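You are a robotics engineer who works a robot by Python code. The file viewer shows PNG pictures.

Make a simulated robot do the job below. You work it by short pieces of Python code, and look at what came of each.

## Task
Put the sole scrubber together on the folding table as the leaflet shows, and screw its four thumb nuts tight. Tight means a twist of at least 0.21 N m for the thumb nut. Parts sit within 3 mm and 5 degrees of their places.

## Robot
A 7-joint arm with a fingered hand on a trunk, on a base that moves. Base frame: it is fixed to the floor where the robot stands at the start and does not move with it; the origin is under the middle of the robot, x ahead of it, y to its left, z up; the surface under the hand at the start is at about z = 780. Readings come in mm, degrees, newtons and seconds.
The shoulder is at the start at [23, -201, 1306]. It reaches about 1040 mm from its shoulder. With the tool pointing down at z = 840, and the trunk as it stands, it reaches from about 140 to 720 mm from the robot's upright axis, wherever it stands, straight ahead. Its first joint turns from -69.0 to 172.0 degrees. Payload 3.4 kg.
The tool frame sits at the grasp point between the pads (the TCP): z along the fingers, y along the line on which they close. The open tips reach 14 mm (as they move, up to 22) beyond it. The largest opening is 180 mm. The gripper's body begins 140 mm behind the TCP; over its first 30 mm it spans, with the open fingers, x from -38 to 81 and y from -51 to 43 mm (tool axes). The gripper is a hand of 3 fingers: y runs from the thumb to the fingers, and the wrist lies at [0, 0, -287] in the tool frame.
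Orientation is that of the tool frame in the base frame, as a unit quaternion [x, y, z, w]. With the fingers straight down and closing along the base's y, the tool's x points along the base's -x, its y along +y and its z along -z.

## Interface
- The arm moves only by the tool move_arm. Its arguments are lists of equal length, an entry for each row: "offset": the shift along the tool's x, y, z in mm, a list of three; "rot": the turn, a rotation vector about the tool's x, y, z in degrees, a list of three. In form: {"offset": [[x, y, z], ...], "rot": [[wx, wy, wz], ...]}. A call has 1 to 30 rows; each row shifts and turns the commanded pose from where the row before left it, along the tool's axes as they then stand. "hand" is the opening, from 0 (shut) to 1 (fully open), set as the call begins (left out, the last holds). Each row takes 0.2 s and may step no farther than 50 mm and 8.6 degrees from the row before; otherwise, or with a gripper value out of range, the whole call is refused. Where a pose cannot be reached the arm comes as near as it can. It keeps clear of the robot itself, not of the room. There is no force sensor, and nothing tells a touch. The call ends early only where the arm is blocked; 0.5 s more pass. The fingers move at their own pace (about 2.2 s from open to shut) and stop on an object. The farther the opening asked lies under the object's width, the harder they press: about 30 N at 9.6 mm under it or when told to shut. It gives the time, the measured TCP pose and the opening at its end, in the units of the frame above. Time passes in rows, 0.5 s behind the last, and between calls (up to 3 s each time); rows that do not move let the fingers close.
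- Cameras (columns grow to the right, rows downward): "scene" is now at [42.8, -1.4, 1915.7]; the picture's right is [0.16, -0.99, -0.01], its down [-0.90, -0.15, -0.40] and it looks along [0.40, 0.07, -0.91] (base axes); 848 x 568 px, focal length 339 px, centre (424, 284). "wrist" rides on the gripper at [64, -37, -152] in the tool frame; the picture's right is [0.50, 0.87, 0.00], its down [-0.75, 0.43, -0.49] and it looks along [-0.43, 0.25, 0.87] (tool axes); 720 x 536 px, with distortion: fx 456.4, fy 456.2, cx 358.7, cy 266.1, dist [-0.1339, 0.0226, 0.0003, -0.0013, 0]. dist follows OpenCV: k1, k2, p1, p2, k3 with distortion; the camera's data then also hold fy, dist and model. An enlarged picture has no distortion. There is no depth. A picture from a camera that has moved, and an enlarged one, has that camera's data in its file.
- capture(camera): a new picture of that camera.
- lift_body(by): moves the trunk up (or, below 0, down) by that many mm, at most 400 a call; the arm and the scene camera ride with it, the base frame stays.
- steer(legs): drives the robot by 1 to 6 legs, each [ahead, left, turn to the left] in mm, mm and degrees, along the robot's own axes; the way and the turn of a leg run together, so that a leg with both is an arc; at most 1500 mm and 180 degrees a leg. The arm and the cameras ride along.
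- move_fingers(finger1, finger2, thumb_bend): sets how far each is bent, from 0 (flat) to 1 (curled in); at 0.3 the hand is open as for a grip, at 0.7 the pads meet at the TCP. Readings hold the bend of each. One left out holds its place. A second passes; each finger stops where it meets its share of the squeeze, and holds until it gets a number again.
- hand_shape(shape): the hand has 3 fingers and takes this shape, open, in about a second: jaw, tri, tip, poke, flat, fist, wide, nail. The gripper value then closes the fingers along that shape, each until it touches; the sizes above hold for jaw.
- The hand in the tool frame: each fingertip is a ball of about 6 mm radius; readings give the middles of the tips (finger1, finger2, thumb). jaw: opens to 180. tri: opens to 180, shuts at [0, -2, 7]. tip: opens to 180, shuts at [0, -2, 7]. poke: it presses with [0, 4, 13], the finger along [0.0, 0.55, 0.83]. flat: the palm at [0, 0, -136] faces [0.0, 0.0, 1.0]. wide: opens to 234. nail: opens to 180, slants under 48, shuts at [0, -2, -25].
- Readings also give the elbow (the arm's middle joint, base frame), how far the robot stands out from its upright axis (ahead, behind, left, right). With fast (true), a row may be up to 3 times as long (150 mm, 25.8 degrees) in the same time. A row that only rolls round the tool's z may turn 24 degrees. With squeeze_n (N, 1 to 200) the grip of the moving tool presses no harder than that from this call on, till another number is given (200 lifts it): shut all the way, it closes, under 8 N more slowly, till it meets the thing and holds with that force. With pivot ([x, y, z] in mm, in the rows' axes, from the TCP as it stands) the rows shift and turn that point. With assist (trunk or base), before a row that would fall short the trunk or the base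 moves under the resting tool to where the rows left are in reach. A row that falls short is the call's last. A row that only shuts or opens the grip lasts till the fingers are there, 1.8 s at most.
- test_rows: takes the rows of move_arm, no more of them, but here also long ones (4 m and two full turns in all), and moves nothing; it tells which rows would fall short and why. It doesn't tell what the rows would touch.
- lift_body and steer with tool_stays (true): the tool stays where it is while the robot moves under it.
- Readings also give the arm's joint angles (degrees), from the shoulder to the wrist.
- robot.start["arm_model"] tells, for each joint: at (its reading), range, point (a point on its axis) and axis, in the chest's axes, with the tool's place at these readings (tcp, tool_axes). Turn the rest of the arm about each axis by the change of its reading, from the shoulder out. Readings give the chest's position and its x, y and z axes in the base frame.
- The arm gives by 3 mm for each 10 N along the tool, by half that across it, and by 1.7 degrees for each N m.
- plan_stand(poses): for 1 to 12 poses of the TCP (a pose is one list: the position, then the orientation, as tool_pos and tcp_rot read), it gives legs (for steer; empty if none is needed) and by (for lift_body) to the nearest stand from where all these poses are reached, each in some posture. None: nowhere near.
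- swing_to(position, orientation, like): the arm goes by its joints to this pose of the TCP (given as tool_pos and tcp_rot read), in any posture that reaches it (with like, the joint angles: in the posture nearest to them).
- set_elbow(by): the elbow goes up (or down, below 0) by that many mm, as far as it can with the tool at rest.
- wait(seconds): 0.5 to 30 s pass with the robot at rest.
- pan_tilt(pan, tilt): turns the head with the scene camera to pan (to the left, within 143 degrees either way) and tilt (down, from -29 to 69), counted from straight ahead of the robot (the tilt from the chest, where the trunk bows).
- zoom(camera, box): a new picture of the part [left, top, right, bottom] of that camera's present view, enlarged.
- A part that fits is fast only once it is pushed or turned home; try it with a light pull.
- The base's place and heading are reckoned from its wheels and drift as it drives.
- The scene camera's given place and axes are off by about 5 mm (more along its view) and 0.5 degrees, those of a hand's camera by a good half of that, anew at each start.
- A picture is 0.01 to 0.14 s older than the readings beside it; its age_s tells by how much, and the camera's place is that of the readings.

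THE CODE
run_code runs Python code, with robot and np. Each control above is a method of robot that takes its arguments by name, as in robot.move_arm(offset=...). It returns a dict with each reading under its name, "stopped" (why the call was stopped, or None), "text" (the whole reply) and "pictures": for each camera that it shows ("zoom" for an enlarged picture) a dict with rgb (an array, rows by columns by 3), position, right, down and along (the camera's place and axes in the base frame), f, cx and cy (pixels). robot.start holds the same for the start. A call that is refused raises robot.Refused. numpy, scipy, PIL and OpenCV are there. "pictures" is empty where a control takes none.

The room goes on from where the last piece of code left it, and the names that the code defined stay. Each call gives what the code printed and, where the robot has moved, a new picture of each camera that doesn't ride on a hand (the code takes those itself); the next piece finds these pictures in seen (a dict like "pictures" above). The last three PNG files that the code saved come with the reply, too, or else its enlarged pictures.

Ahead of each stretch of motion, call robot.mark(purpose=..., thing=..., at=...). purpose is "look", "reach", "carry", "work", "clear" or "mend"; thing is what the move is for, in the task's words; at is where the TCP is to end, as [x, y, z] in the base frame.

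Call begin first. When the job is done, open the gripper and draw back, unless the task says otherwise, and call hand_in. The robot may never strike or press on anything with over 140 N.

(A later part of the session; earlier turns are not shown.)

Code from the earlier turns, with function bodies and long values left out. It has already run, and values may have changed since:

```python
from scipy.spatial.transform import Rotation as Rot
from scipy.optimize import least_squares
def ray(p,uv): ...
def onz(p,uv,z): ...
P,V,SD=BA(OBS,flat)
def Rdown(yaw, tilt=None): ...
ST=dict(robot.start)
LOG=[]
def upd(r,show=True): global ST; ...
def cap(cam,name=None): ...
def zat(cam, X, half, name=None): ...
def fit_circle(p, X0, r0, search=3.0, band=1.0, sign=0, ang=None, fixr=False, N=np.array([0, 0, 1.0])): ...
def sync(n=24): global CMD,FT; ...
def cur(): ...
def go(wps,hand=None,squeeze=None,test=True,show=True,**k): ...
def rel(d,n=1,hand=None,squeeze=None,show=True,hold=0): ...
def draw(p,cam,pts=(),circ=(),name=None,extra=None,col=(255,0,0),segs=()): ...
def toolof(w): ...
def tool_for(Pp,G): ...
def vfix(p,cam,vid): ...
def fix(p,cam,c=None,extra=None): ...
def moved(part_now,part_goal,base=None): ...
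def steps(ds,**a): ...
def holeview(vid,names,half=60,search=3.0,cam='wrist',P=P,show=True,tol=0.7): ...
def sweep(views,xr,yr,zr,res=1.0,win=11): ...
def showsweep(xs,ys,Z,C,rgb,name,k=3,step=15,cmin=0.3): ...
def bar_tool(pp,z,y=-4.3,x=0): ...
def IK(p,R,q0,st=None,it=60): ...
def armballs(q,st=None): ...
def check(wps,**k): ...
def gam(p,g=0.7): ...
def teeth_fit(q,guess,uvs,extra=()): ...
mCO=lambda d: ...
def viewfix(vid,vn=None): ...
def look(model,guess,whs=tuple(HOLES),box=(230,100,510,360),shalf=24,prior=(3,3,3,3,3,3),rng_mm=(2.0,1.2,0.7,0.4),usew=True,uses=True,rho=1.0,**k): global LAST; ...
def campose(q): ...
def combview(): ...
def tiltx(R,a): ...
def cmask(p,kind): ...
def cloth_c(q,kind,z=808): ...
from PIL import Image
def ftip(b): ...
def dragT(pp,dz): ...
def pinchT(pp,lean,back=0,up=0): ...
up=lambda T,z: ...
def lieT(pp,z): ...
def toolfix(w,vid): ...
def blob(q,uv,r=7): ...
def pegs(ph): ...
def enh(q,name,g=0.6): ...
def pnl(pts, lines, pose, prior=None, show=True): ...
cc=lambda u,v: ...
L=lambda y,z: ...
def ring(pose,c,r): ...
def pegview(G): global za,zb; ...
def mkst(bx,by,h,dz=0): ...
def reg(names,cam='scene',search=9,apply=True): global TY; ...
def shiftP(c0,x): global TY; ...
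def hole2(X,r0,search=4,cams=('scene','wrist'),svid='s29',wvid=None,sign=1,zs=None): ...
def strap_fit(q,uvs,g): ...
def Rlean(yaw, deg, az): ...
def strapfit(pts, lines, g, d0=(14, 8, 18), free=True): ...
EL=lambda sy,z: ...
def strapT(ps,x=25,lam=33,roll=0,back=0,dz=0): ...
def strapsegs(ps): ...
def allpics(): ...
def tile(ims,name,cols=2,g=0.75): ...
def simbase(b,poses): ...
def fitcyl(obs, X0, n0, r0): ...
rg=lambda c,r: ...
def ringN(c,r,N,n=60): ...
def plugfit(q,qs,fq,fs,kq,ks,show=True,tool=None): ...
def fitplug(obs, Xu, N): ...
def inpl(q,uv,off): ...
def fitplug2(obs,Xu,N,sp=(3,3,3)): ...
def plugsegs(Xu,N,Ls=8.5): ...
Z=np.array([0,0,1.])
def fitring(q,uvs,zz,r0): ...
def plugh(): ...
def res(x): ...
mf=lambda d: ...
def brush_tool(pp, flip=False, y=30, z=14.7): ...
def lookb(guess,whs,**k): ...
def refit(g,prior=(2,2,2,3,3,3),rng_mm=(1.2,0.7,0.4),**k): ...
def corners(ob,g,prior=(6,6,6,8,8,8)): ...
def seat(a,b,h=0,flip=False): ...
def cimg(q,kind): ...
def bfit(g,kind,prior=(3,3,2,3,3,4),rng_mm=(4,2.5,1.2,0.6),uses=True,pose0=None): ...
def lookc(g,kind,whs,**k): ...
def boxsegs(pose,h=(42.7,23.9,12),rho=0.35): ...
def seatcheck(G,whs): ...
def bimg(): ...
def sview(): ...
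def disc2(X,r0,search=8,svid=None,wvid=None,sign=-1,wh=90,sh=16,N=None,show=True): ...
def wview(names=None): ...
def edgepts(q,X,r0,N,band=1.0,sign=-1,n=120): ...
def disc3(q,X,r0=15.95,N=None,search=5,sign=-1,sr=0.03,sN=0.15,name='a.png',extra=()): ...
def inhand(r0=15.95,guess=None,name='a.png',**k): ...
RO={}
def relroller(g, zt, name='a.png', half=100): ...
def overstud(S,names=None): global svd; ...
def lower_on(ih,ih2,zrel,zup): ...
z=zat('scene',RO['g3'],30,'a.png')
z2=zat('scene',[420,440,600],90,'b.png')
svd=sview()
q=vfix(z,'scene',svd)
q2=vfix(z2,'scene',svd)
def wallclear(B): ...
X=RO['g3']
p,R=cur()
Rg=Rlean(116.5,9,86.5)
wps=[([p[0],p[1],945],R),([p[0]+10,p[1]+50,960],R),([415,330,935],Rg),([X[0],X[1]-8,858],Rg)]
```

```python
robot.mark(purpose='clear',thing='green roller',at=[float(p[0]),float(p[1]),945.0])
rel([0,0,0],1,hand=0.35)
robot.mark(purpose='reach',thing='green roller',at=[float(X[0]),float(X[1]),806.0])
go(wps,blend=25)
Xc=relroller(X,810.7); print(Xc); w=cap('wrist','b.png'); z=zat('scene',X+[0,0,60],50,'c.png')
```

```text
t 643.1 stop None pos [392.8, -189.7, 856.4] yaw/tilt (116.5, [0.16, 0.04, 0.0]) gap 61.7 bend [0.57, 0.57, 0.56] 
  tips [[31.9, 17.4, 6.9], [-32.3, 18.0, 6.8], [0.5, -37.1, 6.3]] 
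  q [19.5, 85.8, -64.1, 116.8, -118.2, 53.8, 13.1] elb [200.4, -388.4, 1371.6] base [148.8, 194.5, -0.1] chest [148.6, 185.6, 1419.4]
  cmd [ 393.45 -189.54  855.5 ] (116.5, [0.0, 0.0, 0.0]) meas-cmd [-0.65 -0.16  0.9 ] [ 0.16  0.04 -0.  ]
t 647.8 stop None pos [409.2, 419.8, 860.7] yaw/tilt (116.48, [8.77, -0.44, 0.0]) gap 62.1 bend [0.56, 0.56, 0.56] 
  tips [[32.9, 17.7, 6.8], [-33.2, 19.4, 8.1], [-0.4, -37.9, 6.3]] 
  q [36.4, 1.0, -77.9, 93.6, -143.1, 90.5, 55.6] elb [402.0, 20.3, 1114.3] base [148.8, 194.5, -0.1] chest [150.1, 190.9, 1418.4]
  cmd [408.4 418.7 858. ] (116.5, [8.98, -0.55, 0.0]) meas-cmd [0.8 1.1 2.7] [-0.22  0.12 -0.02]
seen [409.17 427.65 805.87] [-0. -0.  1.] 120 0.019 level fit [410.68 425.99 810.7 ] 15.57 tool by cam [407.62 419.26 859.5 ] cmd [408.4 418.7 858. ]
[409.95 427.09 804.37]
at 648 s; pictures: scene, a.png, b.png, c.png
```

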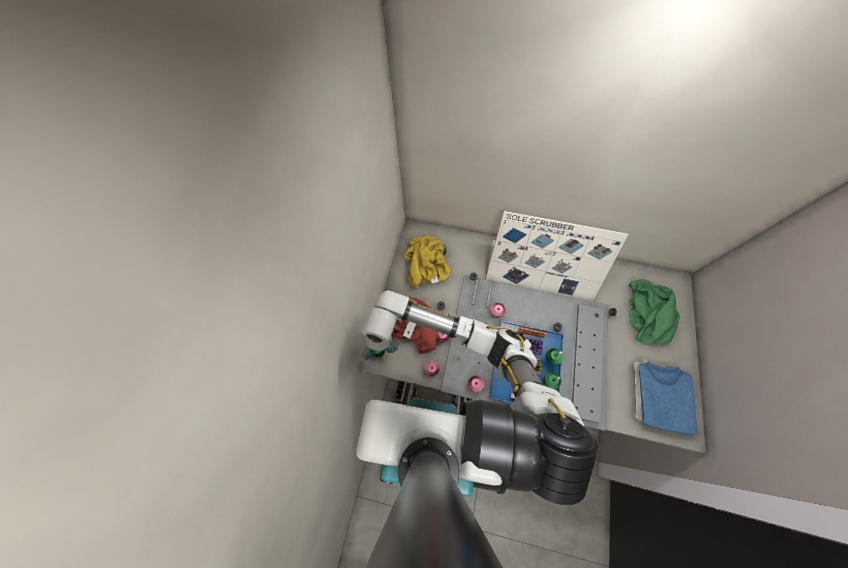

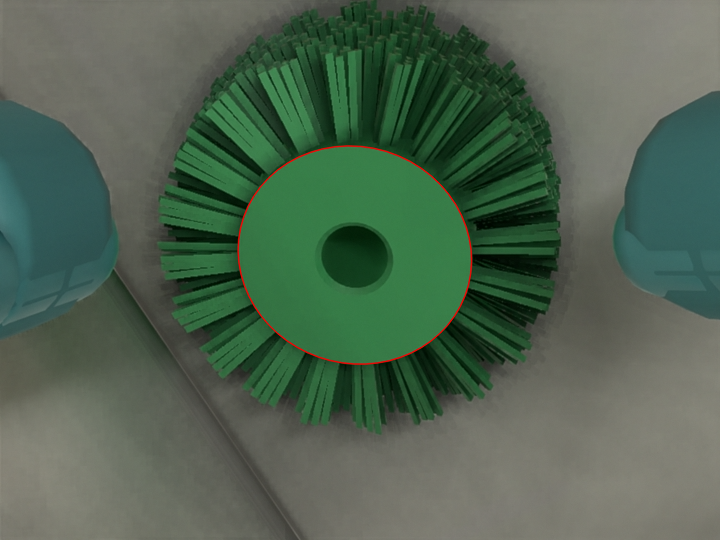

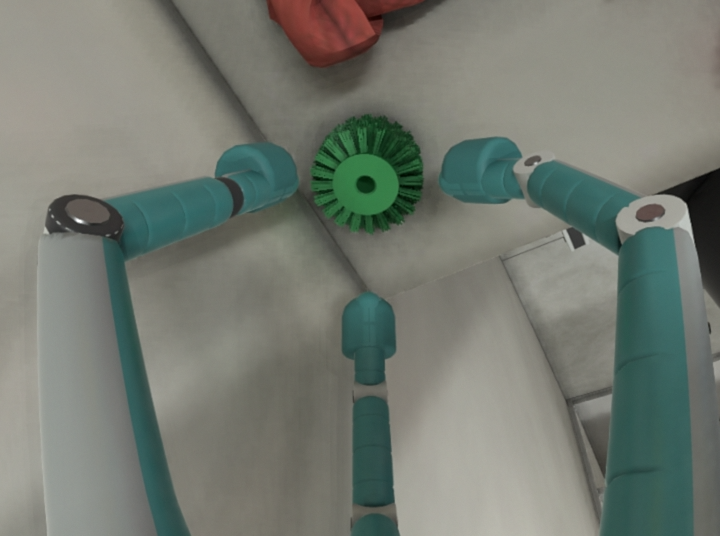

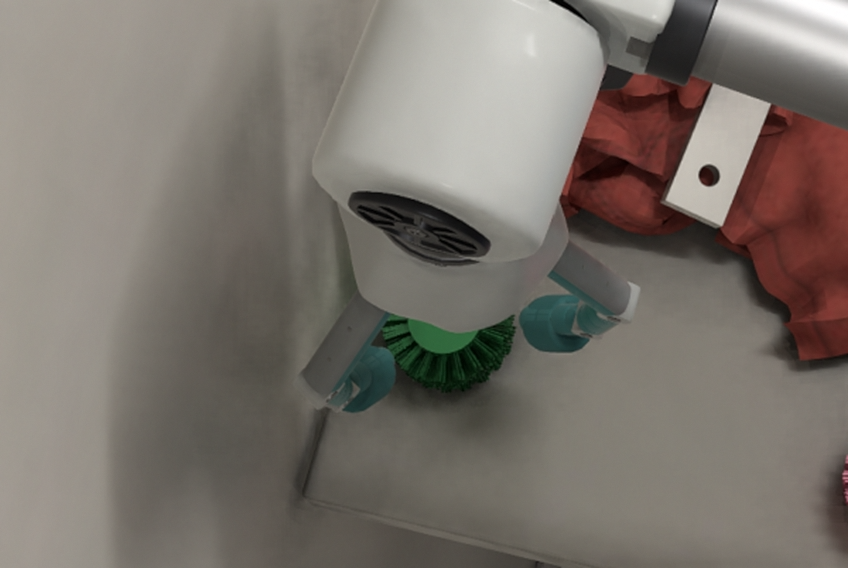

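```python
go([([Xc[0],Xc[1]-1,812],Rg)],v=30)
Xc=relroller([409,427.5,806],806); print(Xc); w=cap('wrist','b.png'); z=zat('scene',X+[0,0,60],50,'c.png')
```

```text
t 649.6 stop None pos [409.7, 426.8, 814.0] yaw/tilt (116.48, [8.92, -0.4, 0.0]) gap 62.1 bend [0.56, 0.56, 0.56] 
  tips [[32.9, 17.7, 6.8], [-33.2, 19.4, 8.1], [-0.4, -37.9, 6.3]] 
  q [34.3, 0.2, -79.5, 86.9, -145.2, 84.3, 53.2] elb [390.4, 26.2, 1106.3] base [148.8, 194.5, -0.1] chest [150.1, 191.1, 1418.4]
  cmd [409.95 426.09 812.  ] (116.5, [8.98, -0.55, 0.0]) meas-cmd [-0.25  0.71  2.  ] [-0.06  0.15 -0.01]
seen [408.43 427.31 806.  ] [-0. -0.  1.] 120 0.018 level fit [408.43 427.31 806.  ] 15.95 tool by cam [408.54 426.82 812.85] cmd [409.95 426.09 812.  ]
[409.84 426.58 805.15]
at 650 s; pictures: scene, a.png, b.png, c.png
```

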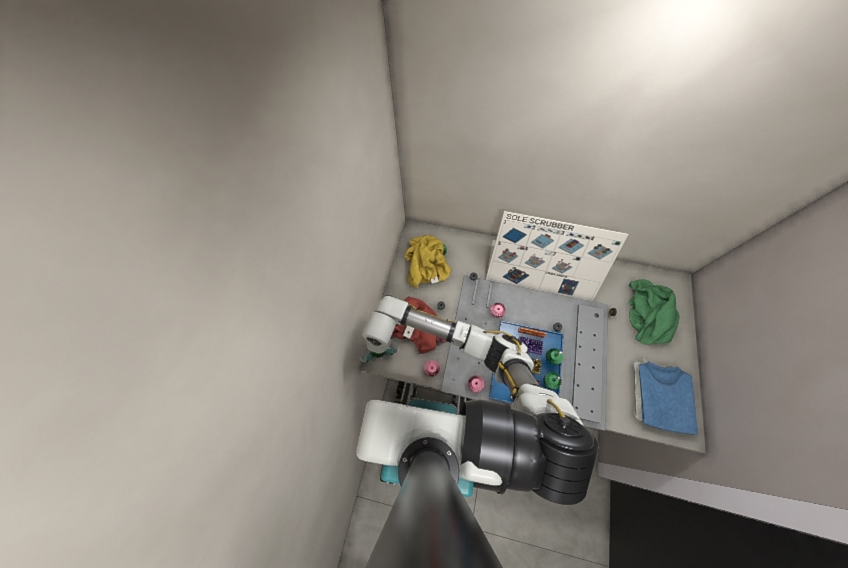

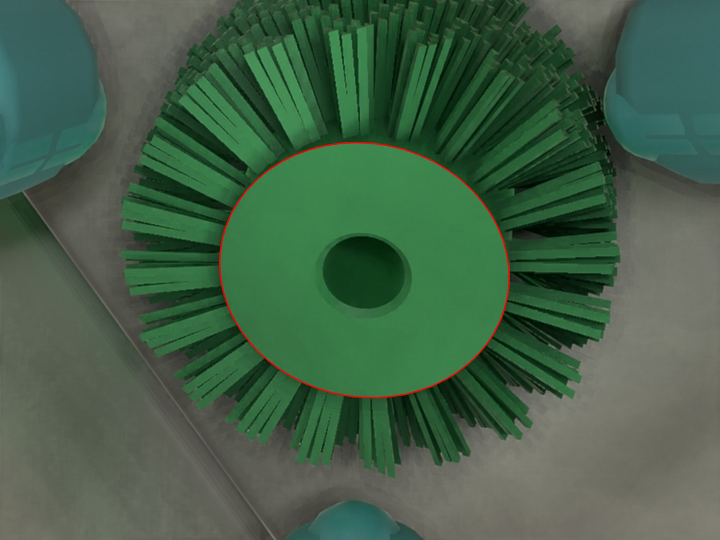

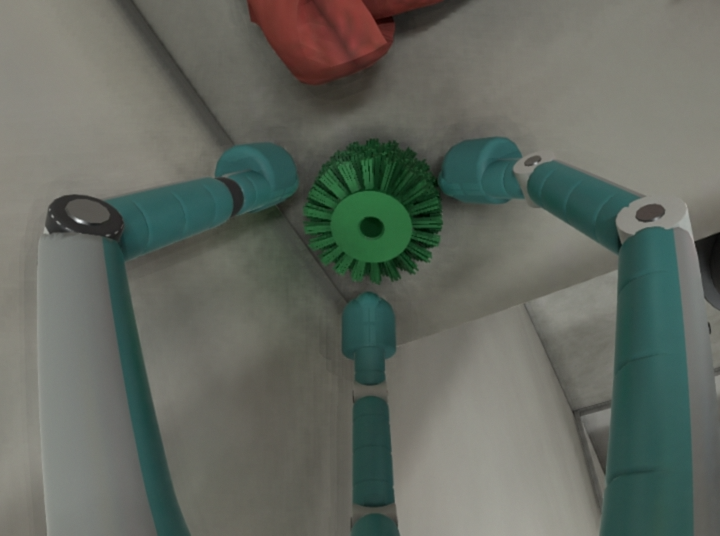

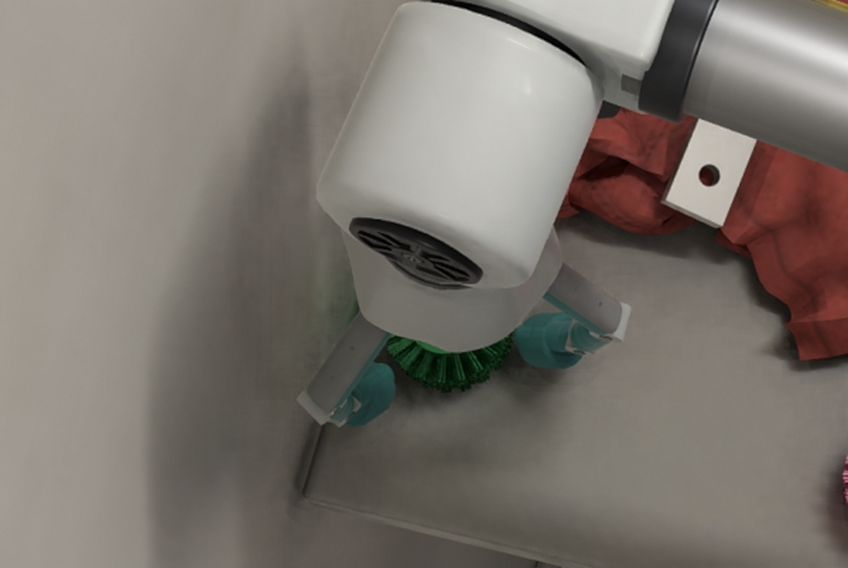

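```python
go([([Xc[0],Xc[1]-0.8,801.0],Rg)],v=30)
rel([0,0,0],1,hand=0.22,squeeze=20,hold=1)
ih=inhand(); print(ih, Rg.apply(ih[1]))
```

```text
t 650.4 stop None pos [409.4, 425.7, 803.1] yaw/tilt (116.48, [8.92, -0.4, 0.0]) gap 62.1 bend [0.56, 0.56, 0.56] 
  tips [[32.9, 17.7, 6.8], [-33.2, 19.4, 8.1], [-0.4, -37.9, 6.3]] 
  q [33.8, 0.3, -79.9, 85.6, -145.6, 82.9, 52.7] elb [387.2, 23.3, 1103.8] base [148.8, 194.5, -0.1] chest [150.0, 191.1, 1418.4]
  cmd [409.84 425.78 801.  ] (116.5, [8.98, -0.55, 0.0]) meas-cmd [-0.44 -0.08  2.1 ] [-0.06  0.15 -0.01]
t 651.6 stop None pos [409.5, 425.8, 803.0] yaw/tilt (116.48, [8.92, -0.4, 0.0]) gap 50.1 bend [0.6, 0.6, 0.58] 
  tips [[24.7, 15.6, 6.8], [-26.0, 15.5, 6.8], [0.4, -29.2, 6.0]] 
  q [33.8, 0.3, -79.9, 85.6, -145.6, 82.9, 52.7] elb [387.2, 23.3, 1103.8] base [148.8, 194.5, -0.1] chest [150.0, 191.1, 1418.4]
  cmd [409.84 425.78 801.  ] (116.5, [8.98, -0.55, 0.0]) meas-cmd [-0.34  0.02  2.  ] [-0.06  0.15 -0.01]
(array([-1.  , -1.14, -5.15]), array([-0.11, -0.04, -0.99]), 0.01917814845815613) [-0.02 -0.04  1.  ]
at 652 s; pictures: scene, a.png
```

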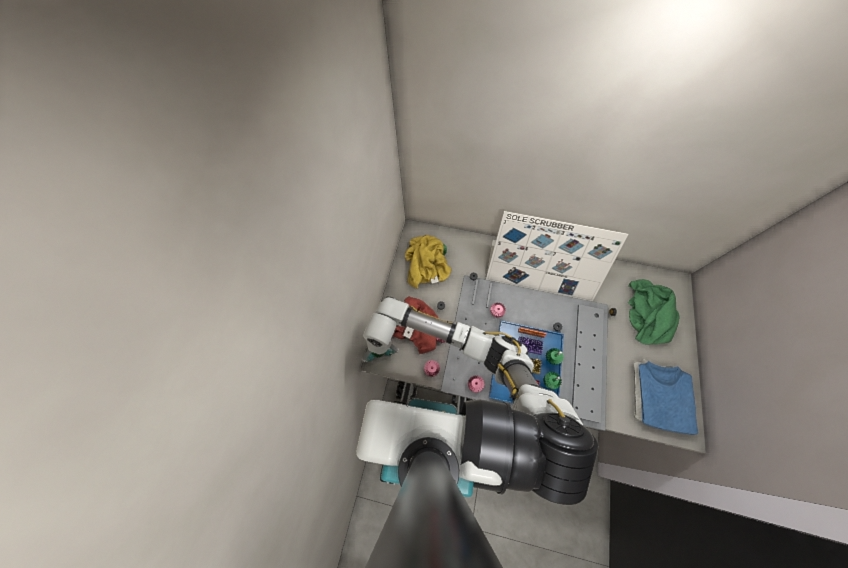

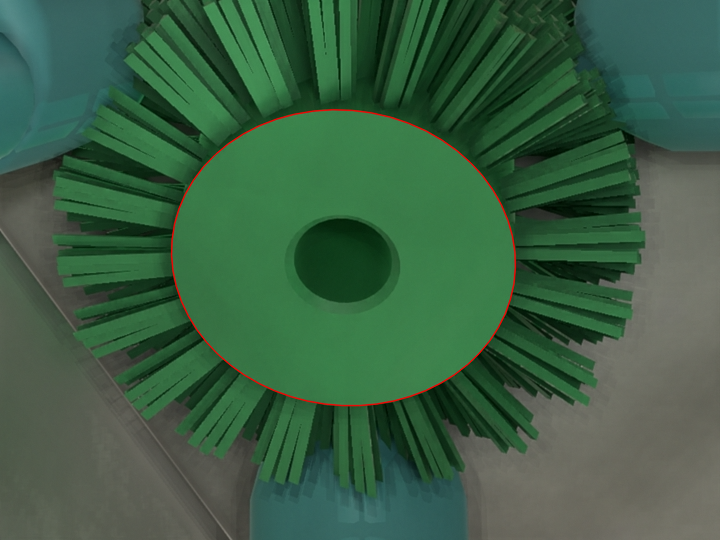

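```python
def Rup(yaw,n):
    # tool orientation near Rdown(yaw) that puts the tool-frame vector n straight up
    R=Rdown(yaw); v=R.apply(n); ax=np.cross(v,Z); a=np.arctan2(np.linalg.norm(ax),v@Z)
    return Rot.from_rotvec(ax/max(np.linalg.norm(ax),1e-9)*a)*R
S=P['stNL']; nn=ih[1]*0.7+np.array([0,0,-0.3]); nn/=np.linalg.norm(nn); Rs=Rup(56.5,nn); p,R=cur()
pe=S+[0,0,9]-Rs.apply(ih[0]-30*nn)
wps=[([p[0]-2,p[1]-10,865],R),([p[0]-3,p[1]-70,925],Rlean(110,7,80)),([S[0],S[1]+80,955],Rs),(pe,Rs)]
check(wps,blend=25)
robot.mark(purpose='carry',thing='green roller',at=[float(S[0]),float(S[1]),857.0])
go(wps,blend=25)
off,ih=overstud(S)
```

```text
rows 16 q end [  15.   72.  -46.  136. -125.   79.   92.] err 0.3 clear {'right': (274, 'elbow'), 'left': (24, 'hand'), 'far': (465, 'wrist'), 'table': (154, 'hand')} | every row is in reach
t 655.4 stop None pos [402.6, -32.4, 941.5] yaw/tilt (56.77, [2.73, -3.61, 0.0]) gap 50.8 bend [0.6, 0.6, 0.58] 
  tips [[25.0, 14.3, 6.9], [-25.5, 15.1, 6.1], [0.1, -30.7, 6.4]] 
  q [27.0, 72.4, -58.3, 136.2, -124.8, 78.0, 94.9] elb [249.4, -364.7, 1299.2] base [148.7, 194.5, -0.1] chest [147.9, 186.1, 1419.0]
  cmd [403.23 -32.25 942.16] (56.5, [2.91, -3.9, 0.0]) meas-cmd [-0.63 -0.15 -0.66] [-0.2   0.28  0.27]
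s57 ['h1', 'h2', 'h6', 'stFL', 'stNR'] [ 0.11  0.06  0.14 -0.01  0.01 -0.01] maxres 0.6
w58 no holes
inhand (array([-0.97, -2.42, -5.29]), array([-0.11, -0.05, -0.99]), 0.01835817531943995) 
 top [405.   -32.21 947.2 ] [0.03 0.02 1.  ] bottom-stud [-0.38 -0.35  8.82]  top-stud [ 0.63  0.11 38.8 ]
at 655 s; pictures: scene, c.png, a.png, b.png
```

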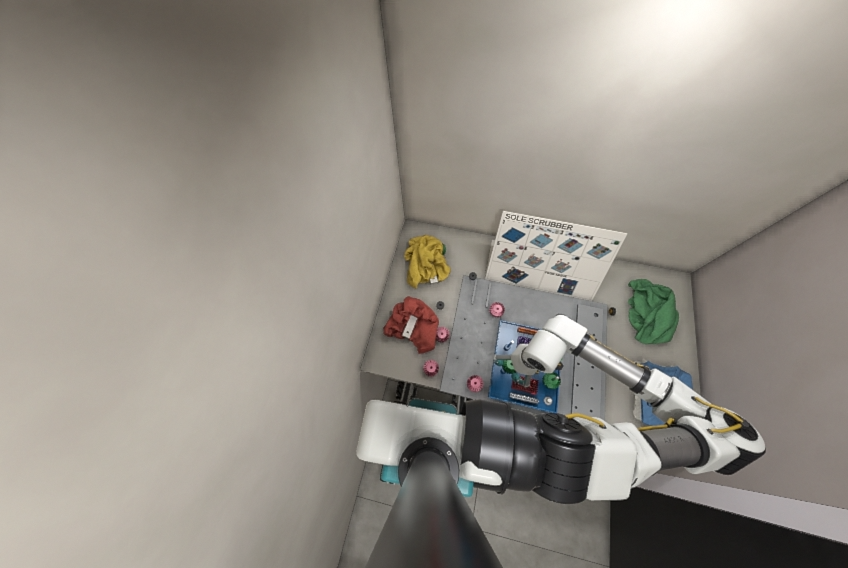

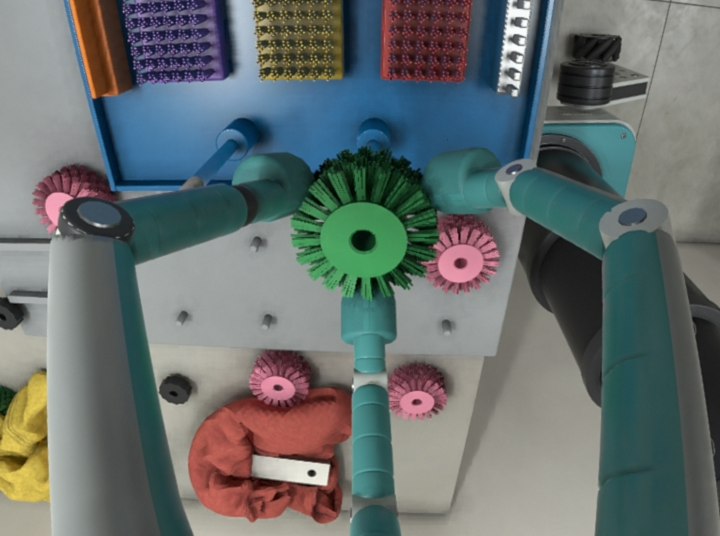

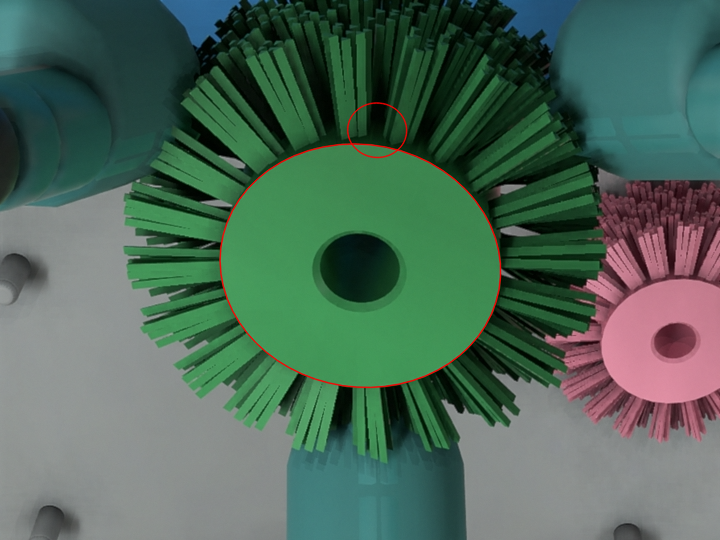

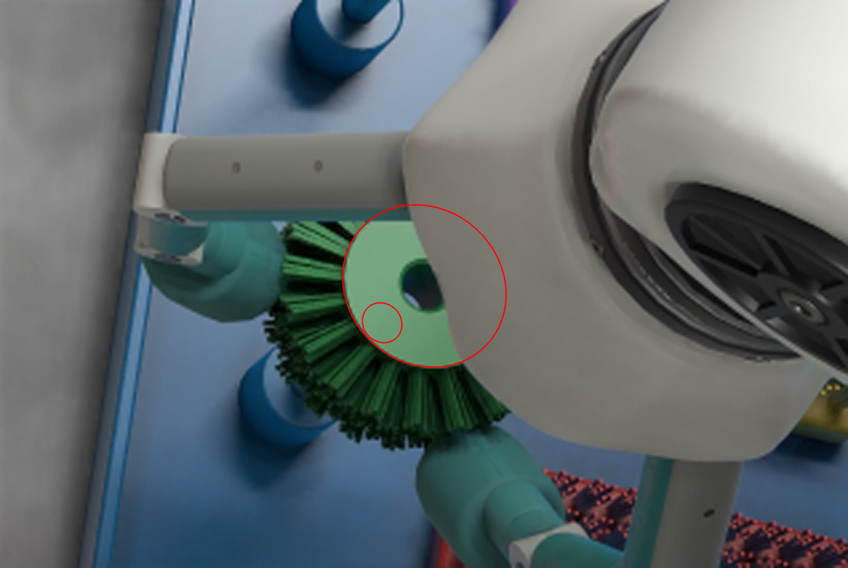

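```python
def enter(S,off,ih,yaw):
    p,R=cur(); b=ih[0]-30*ih[1]; B=p+R.apply(b)-np.array([off[0],off[1],0]); R2=Rup(yaw,ih[1])
    go([(B-R2.apply(b)+[0,0,-5],R2),(B-R2.apply(b)+[0,0,-17],R2)],v=6,w=2,blend=2,vend=0.8)
    ih2=inhand(name='a.png'); print(ih2); return ih2
ih2=enter(S,off,ih,56.5)
lower_on(ih,ih2,858.0,0); z=zat('scene',[S[0],S[1],860],25,'b.png')
```

```text
t 656.7 stop None pos [402.0, -31.5, 925.3] yaw/tilt (56.57, [3.75, -5.27, 0.0]) gap 50.8 bend [0.6, 0.6, 0.58] 
  tips [[26.0, 12.7, 7.4], [-25.0, 13.9, 6.5], [0.3, -30.4, 5.5]] 
  q [24.6, 73.1, -59.2, 135.5, -128.4, 73.6, 95.1] elb [244.0, -367.7, 1300.1] base [148.8, 194.5, -0.1] chest [147.8, 186.2, 1419.0]
  cmd [402.86 -32.24 925.12] (56.5, [3.69, -5.67, 0.0]) meas-cmd [-0.86  0.74  0.18] [0.05 0.39 0.09]
(array([-0.74, -3.06, -5.21]), array([-0.11, -0.05, -0.99]), 0.02089818669442778)
t 658.3 stop None pos [402.2, -31.3, 859.2] yaw/tilt (56.57, [3.75, -5.27, 0.0]) gap 50.7 bend [0.6, 0.6, 0.58] 
  tips [[24.7, 14.2, 7.1], [-25.7, 14.3, 6.3], [0.3, -30.4, 5.5]] 
  q [20.0, 68.7, -62.1, 127.8, -135.4, 68.3, 93.7] elb [240.2, -353.6, 1266.4] base [148.8, 194.5, -0.1] chest [147.5, 186.5, 1419.0]
  cmd [402.86 -32.24 858.  ] (56.5, [3.69, -5.67, 0.0]) meas-cmd [-0.66  0.94  1.2 ] [0.05 0.39 0.09]
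(array([-0.86, -3.02, -5.24]), array([-0.1 , -0.05, -0.99]), 0.018444094338954997)
at 658 s; pictures: scene, a.png, b.png
```

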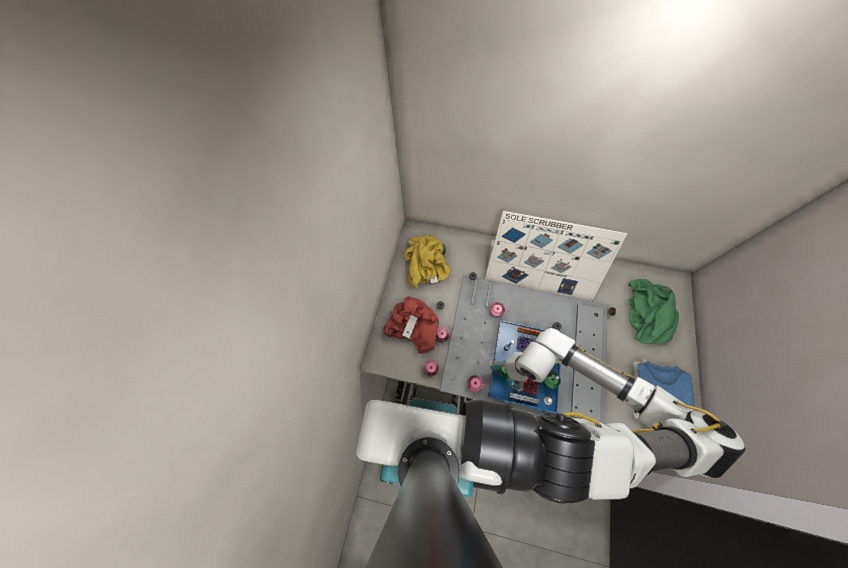

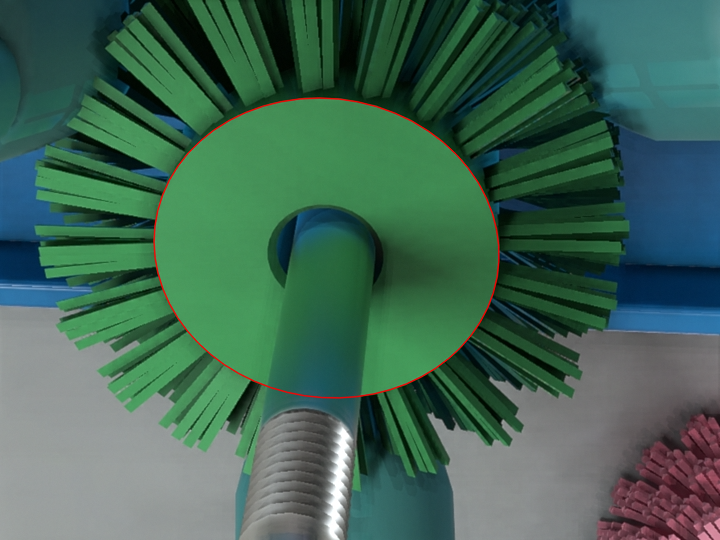

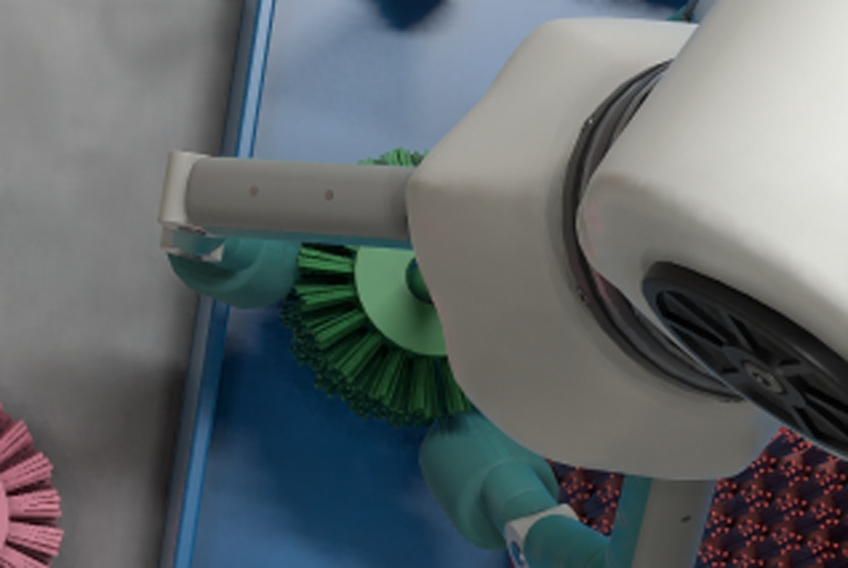

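```python
z=zat('scene',[850,255,800],16,'a.png'); z2=zat('scene',[790,290,800],42,'b.png'); z3=zat('scene',[740,270,800],16,'c.png')
svd=sview(); q=vfix(z,'scene',svd); q2=vfix(z2,'scene',svd); q3=vfix(z3,'scene',svd)
for nm,im in (('a.png',z),('b.png',z2),('c.png',z3)): Image.fromarray(np.clip(255*(im['rgb']/255.)**0.7,0,255).astype(np.uint8)).save(nm)
print(ST['stands out'],ST['trunk travel left (down, up)'],ST['chest axes'])
```

```text
s59 ['h4', 'h5', 'h6', 'stFL', 'stNR'] [-0.19 -0.04 -0.02 -0.   -0.01 -0.02] maxres 0.7
[336.0, 286.0, 269.0, 634.0] [-525.0, 17.0] [[1.0, 0.0053, -0.0012], [-0.0053, 1.0, 0.0049], [0.0012, -0.0048, 1.0]]
at 658 s; pictures: a.png, b.png, c.png
```

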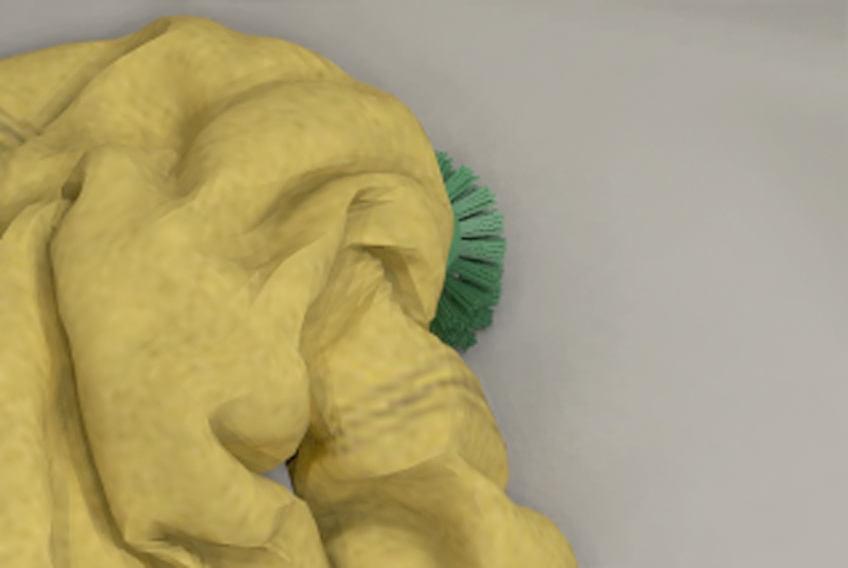

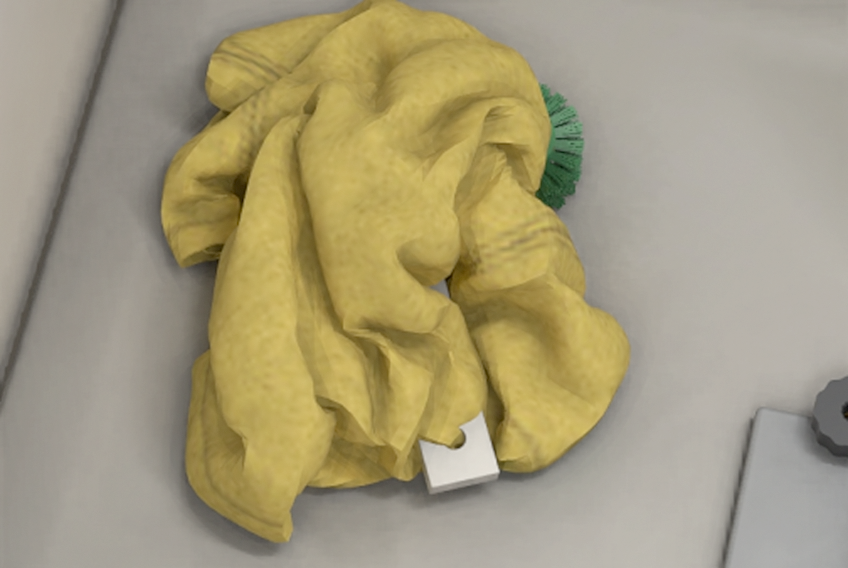

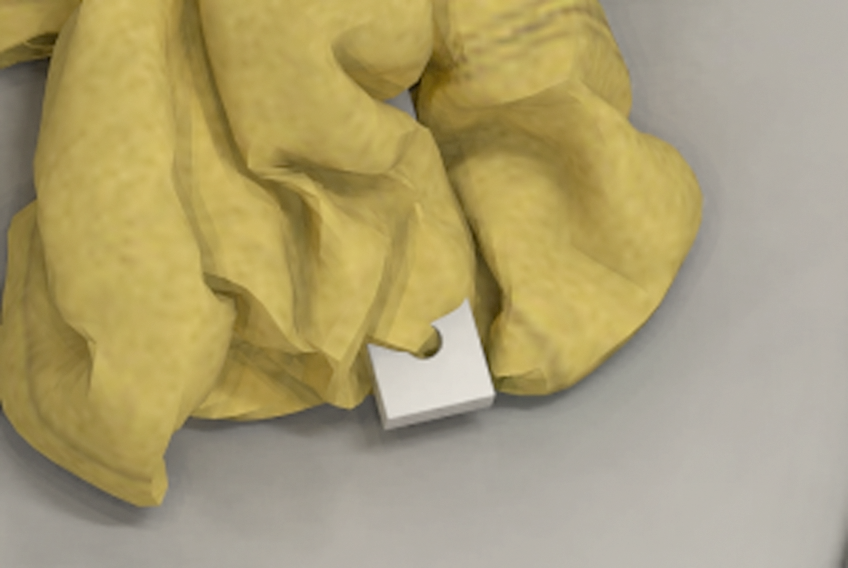

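```python
print(onz(q,(505,245),808),onz(q,(455,240),808), onz(q,(445,152),808))
def ps(poses): 
    r=robot.plan_stand(poses=[list(map(float,np.r_[p,R.as_quat()])) for p,R in poses]); print(r['text'])
for lean in (0,8,15):
    ps([([865,255,800],Rlean(70,lean,20))])
def tr(p,R):
    p0,R0=cur(); print(robot.test_rows(offset=[R0.inv().apply(np.array(p)-p0).tolist()],rot=[np.degrees((R0.inv()*R).as_rotvec()).tolist()])['text'])
for lean in (0,8,15,22): tr([865,255,800],Rlean(70,lean,20))
print(sorted(set((round(l['chest position'][2],-1),round(l['chest position'][0]-l['robot x, y, heading'][0],-1),round(l['chest axes'][2][0],2),tuple(np.round(l['trunk travel left (down, up)'],-1))) for l in LOG if 'chest axes' in l)))
```

```text
[860.24 235.76 808.  ] [859.64 248.67 808.  ] [884.99 255.03 808.  ]
legs: [[75.0, 0.0, 0.0]]
by: -400.0
legs: [[75.0, 0.0, 0.0]]
by: -300.0
legs: [[75.0, 0.0, 0.0]]
by: -200.0
would fall short: row 1 (row 1: joint 4 at its end (1 is at the shoulder); short by 73.0 mm and 2.0 degrees; the last pose is in reach with the trunk moved by -300.0 mm; with assist the robot looks for a place from which the rows are in reach)
fingertips at the last pose, as now bent (base frame): [[844.0, 236.0, 793.0], [861.0, 284.0, 794.0], [894.0, 245.0, 794.0]]
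would fall short: row 1 (row 1: joint 5 at its end (1 is at the shoulder); short by 39.0 mm and 1.0 degrees; the last pose is in reach with the trunk moved by -100.0 mm; with assist the robot looks for a place from which the rows are in reach)
fingertips at the last pose, as now bent (base frame): [[845.0, 237.0, 790.0], [862.0, 285.0, 795.0], [895.0, 245.0, 798.0]]
would fall short: row 1 (row 1: the arm is stretched; short by 10.0 mm and 0.0 degrees; another posture of the arm reaches the last pose; with assist the robot looks for a place from which the rows are in reach)
fingertips at the last pose, as now bent (base frame): [[846.0, 237.0, 787.0], [862.0, 285.0, 796.0], [895.0, 245.0, 801.0]]
every row is in reach
fingertips at the last pose, as now bent (base frame): [[848.0, 238.0, 784.0], [863.0, 285.0, 797.0], [895.0, 245.0, 804.0]]
[(1300.0, 0.0, 0.01, (np.float64(-410.0), np.float64(130.0))), (1300.0, 10.0, 0.01, (np.float64(-410.0), np.float64(130.0))), (1300.0, 10.0, 0.02, (np.float64(-410.0), np.float64(130.0))), (1310.0, 0.0, 0.01, (np.float64(-410.0), np.float64(130.0))), (1310.0, 10.0, 0.01, (np.float64(-420.0), np.float64(120.0))), (1310.0, 10.0, 0.01, (np.float64(-410.0), np.float64(130.0))), (1310.0, 10.0, 0.02, (np.float64(-410.0), np.float64(130.0))), (1420.0, 0.0, 0.0, (np.float64(-530.0), np.float64(20.0))), (1420.0, 0.0, 0.0, (np.float64(-520.0), np.float64(20.0))), (1420.0, 10.0, 0.0, (np.float64(-530.0), np.float64(20.0)))]
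at 658 s; pictures: scene
```

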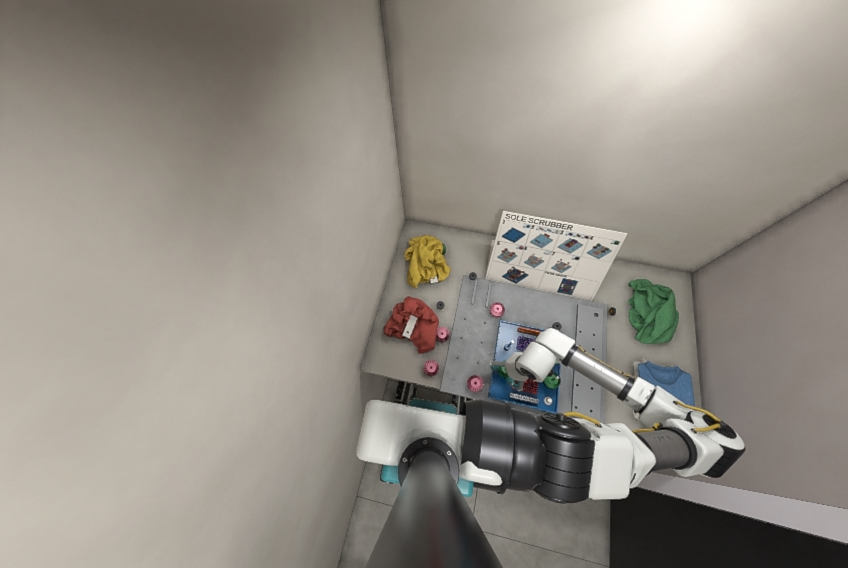

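```python
p,R=cur()
robot.mark(purpose='clear',thing='green roller',at=[float(p[0]),float(p[1]),945.0])
rel([0,0,0],1,hand=0.35)
robot.mark(purpose='reach',thing='green roller',at=[859.0,245.0,800.0])
wps=[([p[0],p[1],945],R),([p[0]+50,p[1]+40,960],R),([690,150,930],Rlean(70,8,30))]
check(wps,blend=25); go(wps,blend=25)
r=robot.lift_body(by=-240,tool_stays=True); upd(r); print(r['text'][:300]); sync()
w=cap('wrist','a.png')
```

```text
t 659.6 stop None pos [404.3, -32.4, 857.1] yaw/tilt (56.57, [3.7, -5.43, 0.0]) gap 62.8 bend [0.56, 0.56, 0.56] 
  tips [[33.1, 19.2, 7.6], [-33.2, 19.7, 6.9], [0.3, -37.9, 6.6]] 
  q [20.0, 68.6, -62.1, 127.7, -135.4, 68.3, 93.7] elb [240.2, -353.6, 1266.4] base [148.8, 194.5, -0.1] chest [147.8, 186.3, 1419.0]
  cmd [402.86 -32.24 858.  ] (56.5, [3.69, -5.67, 0.0]) meas-cmd [ 1.44 -0.16 -0.9 ] [0.01 0.24 0.08]
rows 13 q end [  50.   28.  -60.   87. -128.   88.   69.] err 0.2 clear {'right': (271, 'elbow'), 'left': (265, 'hand'), 'far': (216, 'wrist'), 'table': (214, 'hand')} | every row is in reach
t 662.7 stop None pos [691.3, 149.0, 928.8] yaw/tilt (69.93, [4.06, -6.81, 0.0]) gap 62.9 bend [0.56, 0.56, 0.56] 
  tips [[31.9, 19.3, 6.7], [-33.2, 19.7, 6.9], [0.3, -37.9, 6.6]] 
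  q [49.9, 27.9, -60.2, 87.6, -127.8, 88.0, 68.9] elb [451.5, -162.2, 1204.6] base [148.8, 194.5, -0.1] chest [151.3, 189.0, 1418.3]
  cmd [690. 150. 930.] (70.0, [4.0, -6.93, 0.0]) meas-cmd [ 1.3 -1.  -1.2] [ 0.07  0.12 -0.06]
t 666.8 stop None pos [689.3, 149.0, 929.6] yaw/tilt (69.93, [4.13, -6.9, 0.0]) gap 62.9 bend [0.56, 0.56, 0.56] 
  tips [[31.9, 19.3, 6.7], [-33.2, 19.7, 6.9], [0.3, -37.9, 6.6]] 
  q [70.6, 27.2, -50.1, 99.7, -113.6, 112.8, 78.2] elb [523.7, -157.2, 1053.8] base [148.8, 194.5, -0.1] chest [176.7, 189.7, 1180.3]
time: 666.8
tool_pos: [689.3, 149.0, 929.6]
tcp_rot: [-0.572, 0.818, -0.005, 0.07]
finger_gap: 62.9
shape: jaw
bend: [0.56, 0.56, 0.56]
fingertips: [[31.9, 19.3, 6.7], [-33.2, 19.7, 6.9], [0.3, -37.9, 6.6]]
joint angles: [70.6, 27.2, -50.1, 99.7, -113.6, 112.8, 78.2]
elbow: [523.7, -157.2, 1053.8]
t
CMD [690.18 149.69 929.24] (69.99, [4.01, -6.93, 0.0]) res 0.28 FT [[32.0, 19.0, 7.0], [-33.0, 19.0, 7.0], [0.0, -38.1, 7.1]]
at 667 s; pictures: scene, a.png
```

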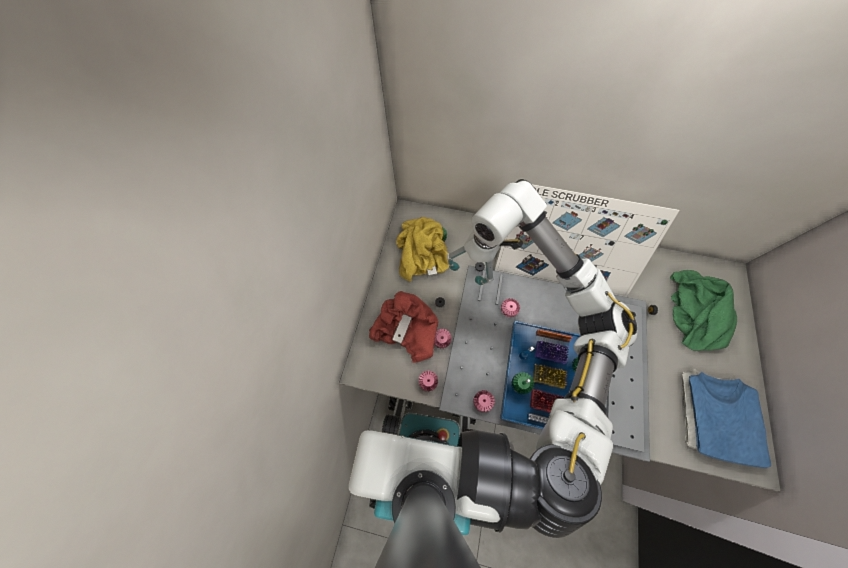

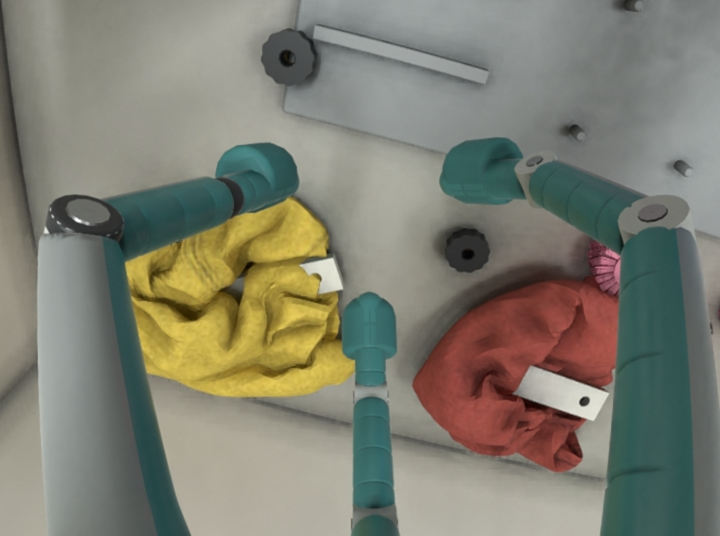

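```python
print(ST['chest axes'])
for lean in (0,5,10): tr([859,250,800],Rlean(70,lean,20))
wps=[([800,185,900],Rlean(72,15,50)),([852,205,850],Rlean(75,20,60))]
check(wps)
go(wps)
w=cap('wrist','a.png'); zw=zat('wrist',[859,263,800],130,'b.png'); z=zat('scene',[850,255,800],22,'c.png')
```

```text
[[0.9962, 0.0056, -0.0872], [-0.0053, 1.0, 0.0033], [0.0872, -0.0028, 0.9962]]
every row is in reach
fingertips at the last pose, as now bent (base frame): [[830.0, 226.0, 793.0], [852.0, 288.0, 793.0], [895.0, 237.0, 793.0]]
every row is in reach
fingertips at the last pose, as now bent (base frame): [[831.0, 227.0, 790.0], [853.0, 288.0, 794.0], [895.0, 237.0, 796.0]]
every row is in reach
fingertips at the last pose, as now bent (base frame): [[832.0, 227.0, 787.0], [853.0, 288.0, 794.0], [895.0, 237.0, 798.0]]
rows 8 q end [  68.   18.  -49.   67. -118.   88.   50.] err 0.2 clear {'right': (506, 'elbow'), 'left': (235, 'hand'), 'far': (77, 'wrist'), 'table': (174, 'elbow')} | every row is in reach
t 669.6 stop None pos [852.5, 205.0, 852.0] yaw/tilt (74.81, [17.33, -9.95, 0.0]) gap 62.9 bend [0.56, 0.56, 0.56] 
  tips [[31.9, 19.3, 6.7], [-33.2, 19.7, 6.9], [0.3, -37.9, 6.6]] 
  q [73.4, 21.3, -58.9, 66.7, -110.5, 83.1, 52.7] elb [542.9, -119.4, 1057.8] base [148.8, 194.5, -0.1] chest [177.4, 190.8, 1179.1]
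  cmd [852. 205. 850.] (75.0, [17.32, -10.0, 0.0]) meas-cmd [0.5 0.  2. ] [ 0.04  0.1  -0.17]
at 670 s; pictures: scene, a.png, b.png, c.png
```

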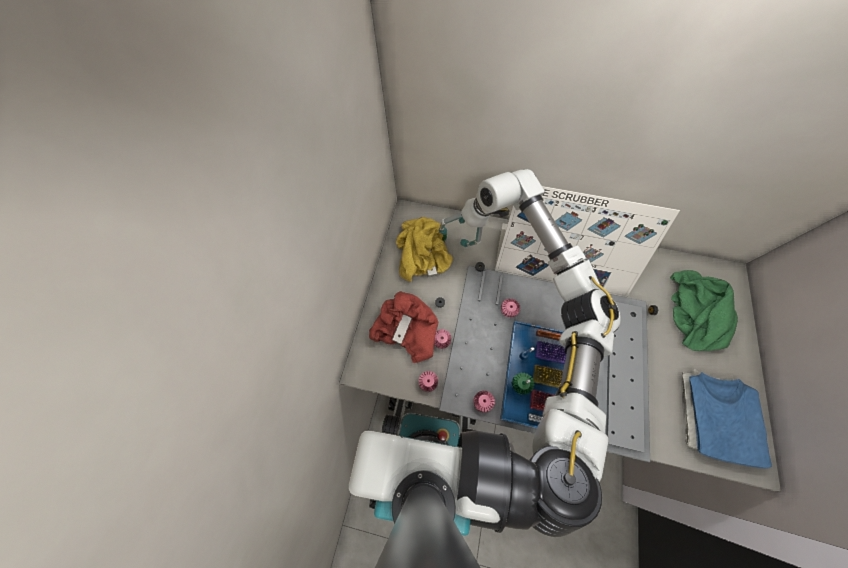

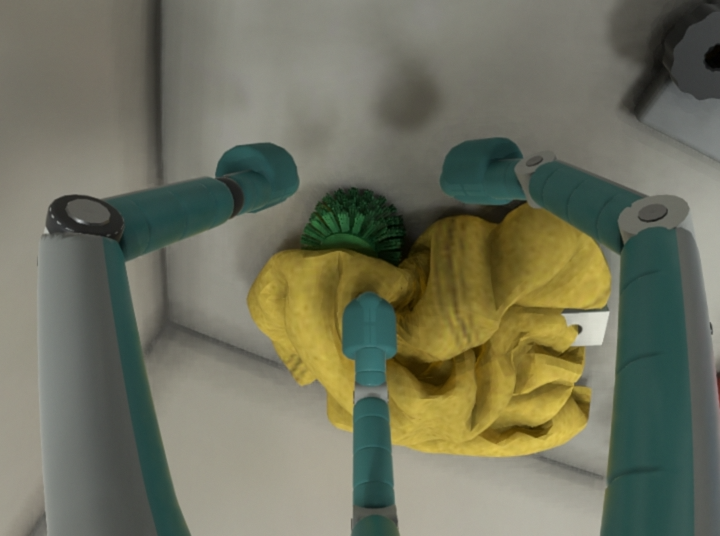

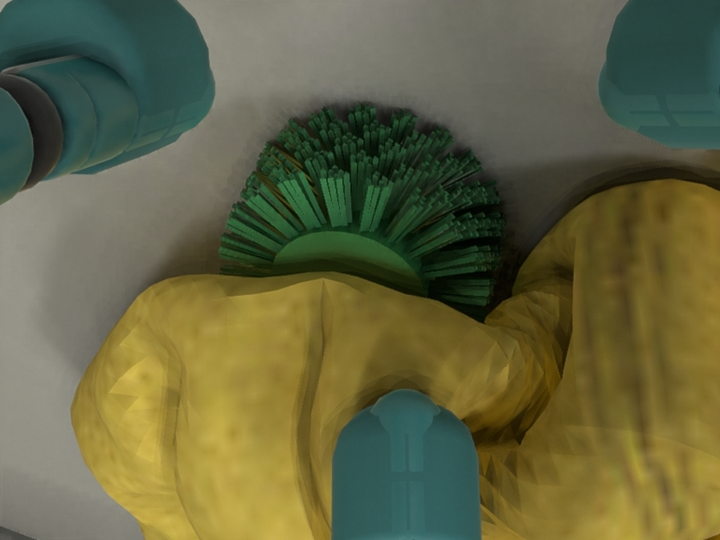

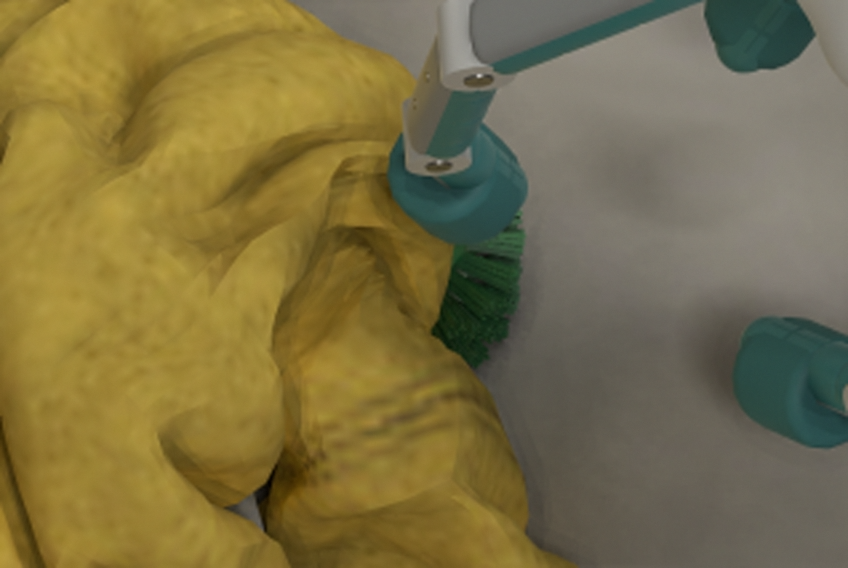

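```python
zw=zat('wrist',[861,252,797],70); Image.fromarray(np.clip(255*(zw['rgb']/255.)**0.55,0,255).astype(np.uint8)).save('a.png')
zw2=zat('wrist',[859,263,800],130); qw=fix(zw2,'wrist')
pts=[(273,265),(290,243),(315,231),(345,231),(380,241),(405,259),(423,283)]
def res(x):
    n=np.array([x[3],x[4],1.]); n/=np.linalg.norm(n); o=np.array(qw['position']); D=np.array([ray(qw,u)[1] for u in pts]); t=((x[:3]-o)@n)/(D@n)
    return np.r_[(np.linalg.norm(o+t[:,None]*D-x[:3],axis=1)-15.95)/0.2,(x[2]-809)/1,x[3:]/0.05]
so=least_squares(res,[860,263,809,0,0]); print(so.x,so.fun.round(1)); G4=so.x[:3]
draw(qw,None,segs=[ringN(G4,15.95,Z),ringN(G4,27.5,Z),ringN(G4-[0,0,30],27.5,Z)],name='b.png')
print(toolof(cap('wrist'))[0])
```

```text
[859.33 261.4  808.93   0.01  -0.02] [ 0.1 -0.7  0.6 -0.4  0.5 -0.3 -0.1 -0.1  0.2 -0.5]
[851.48 204.14 852.14]
at 670 s; pictures: a.png, b.png
```

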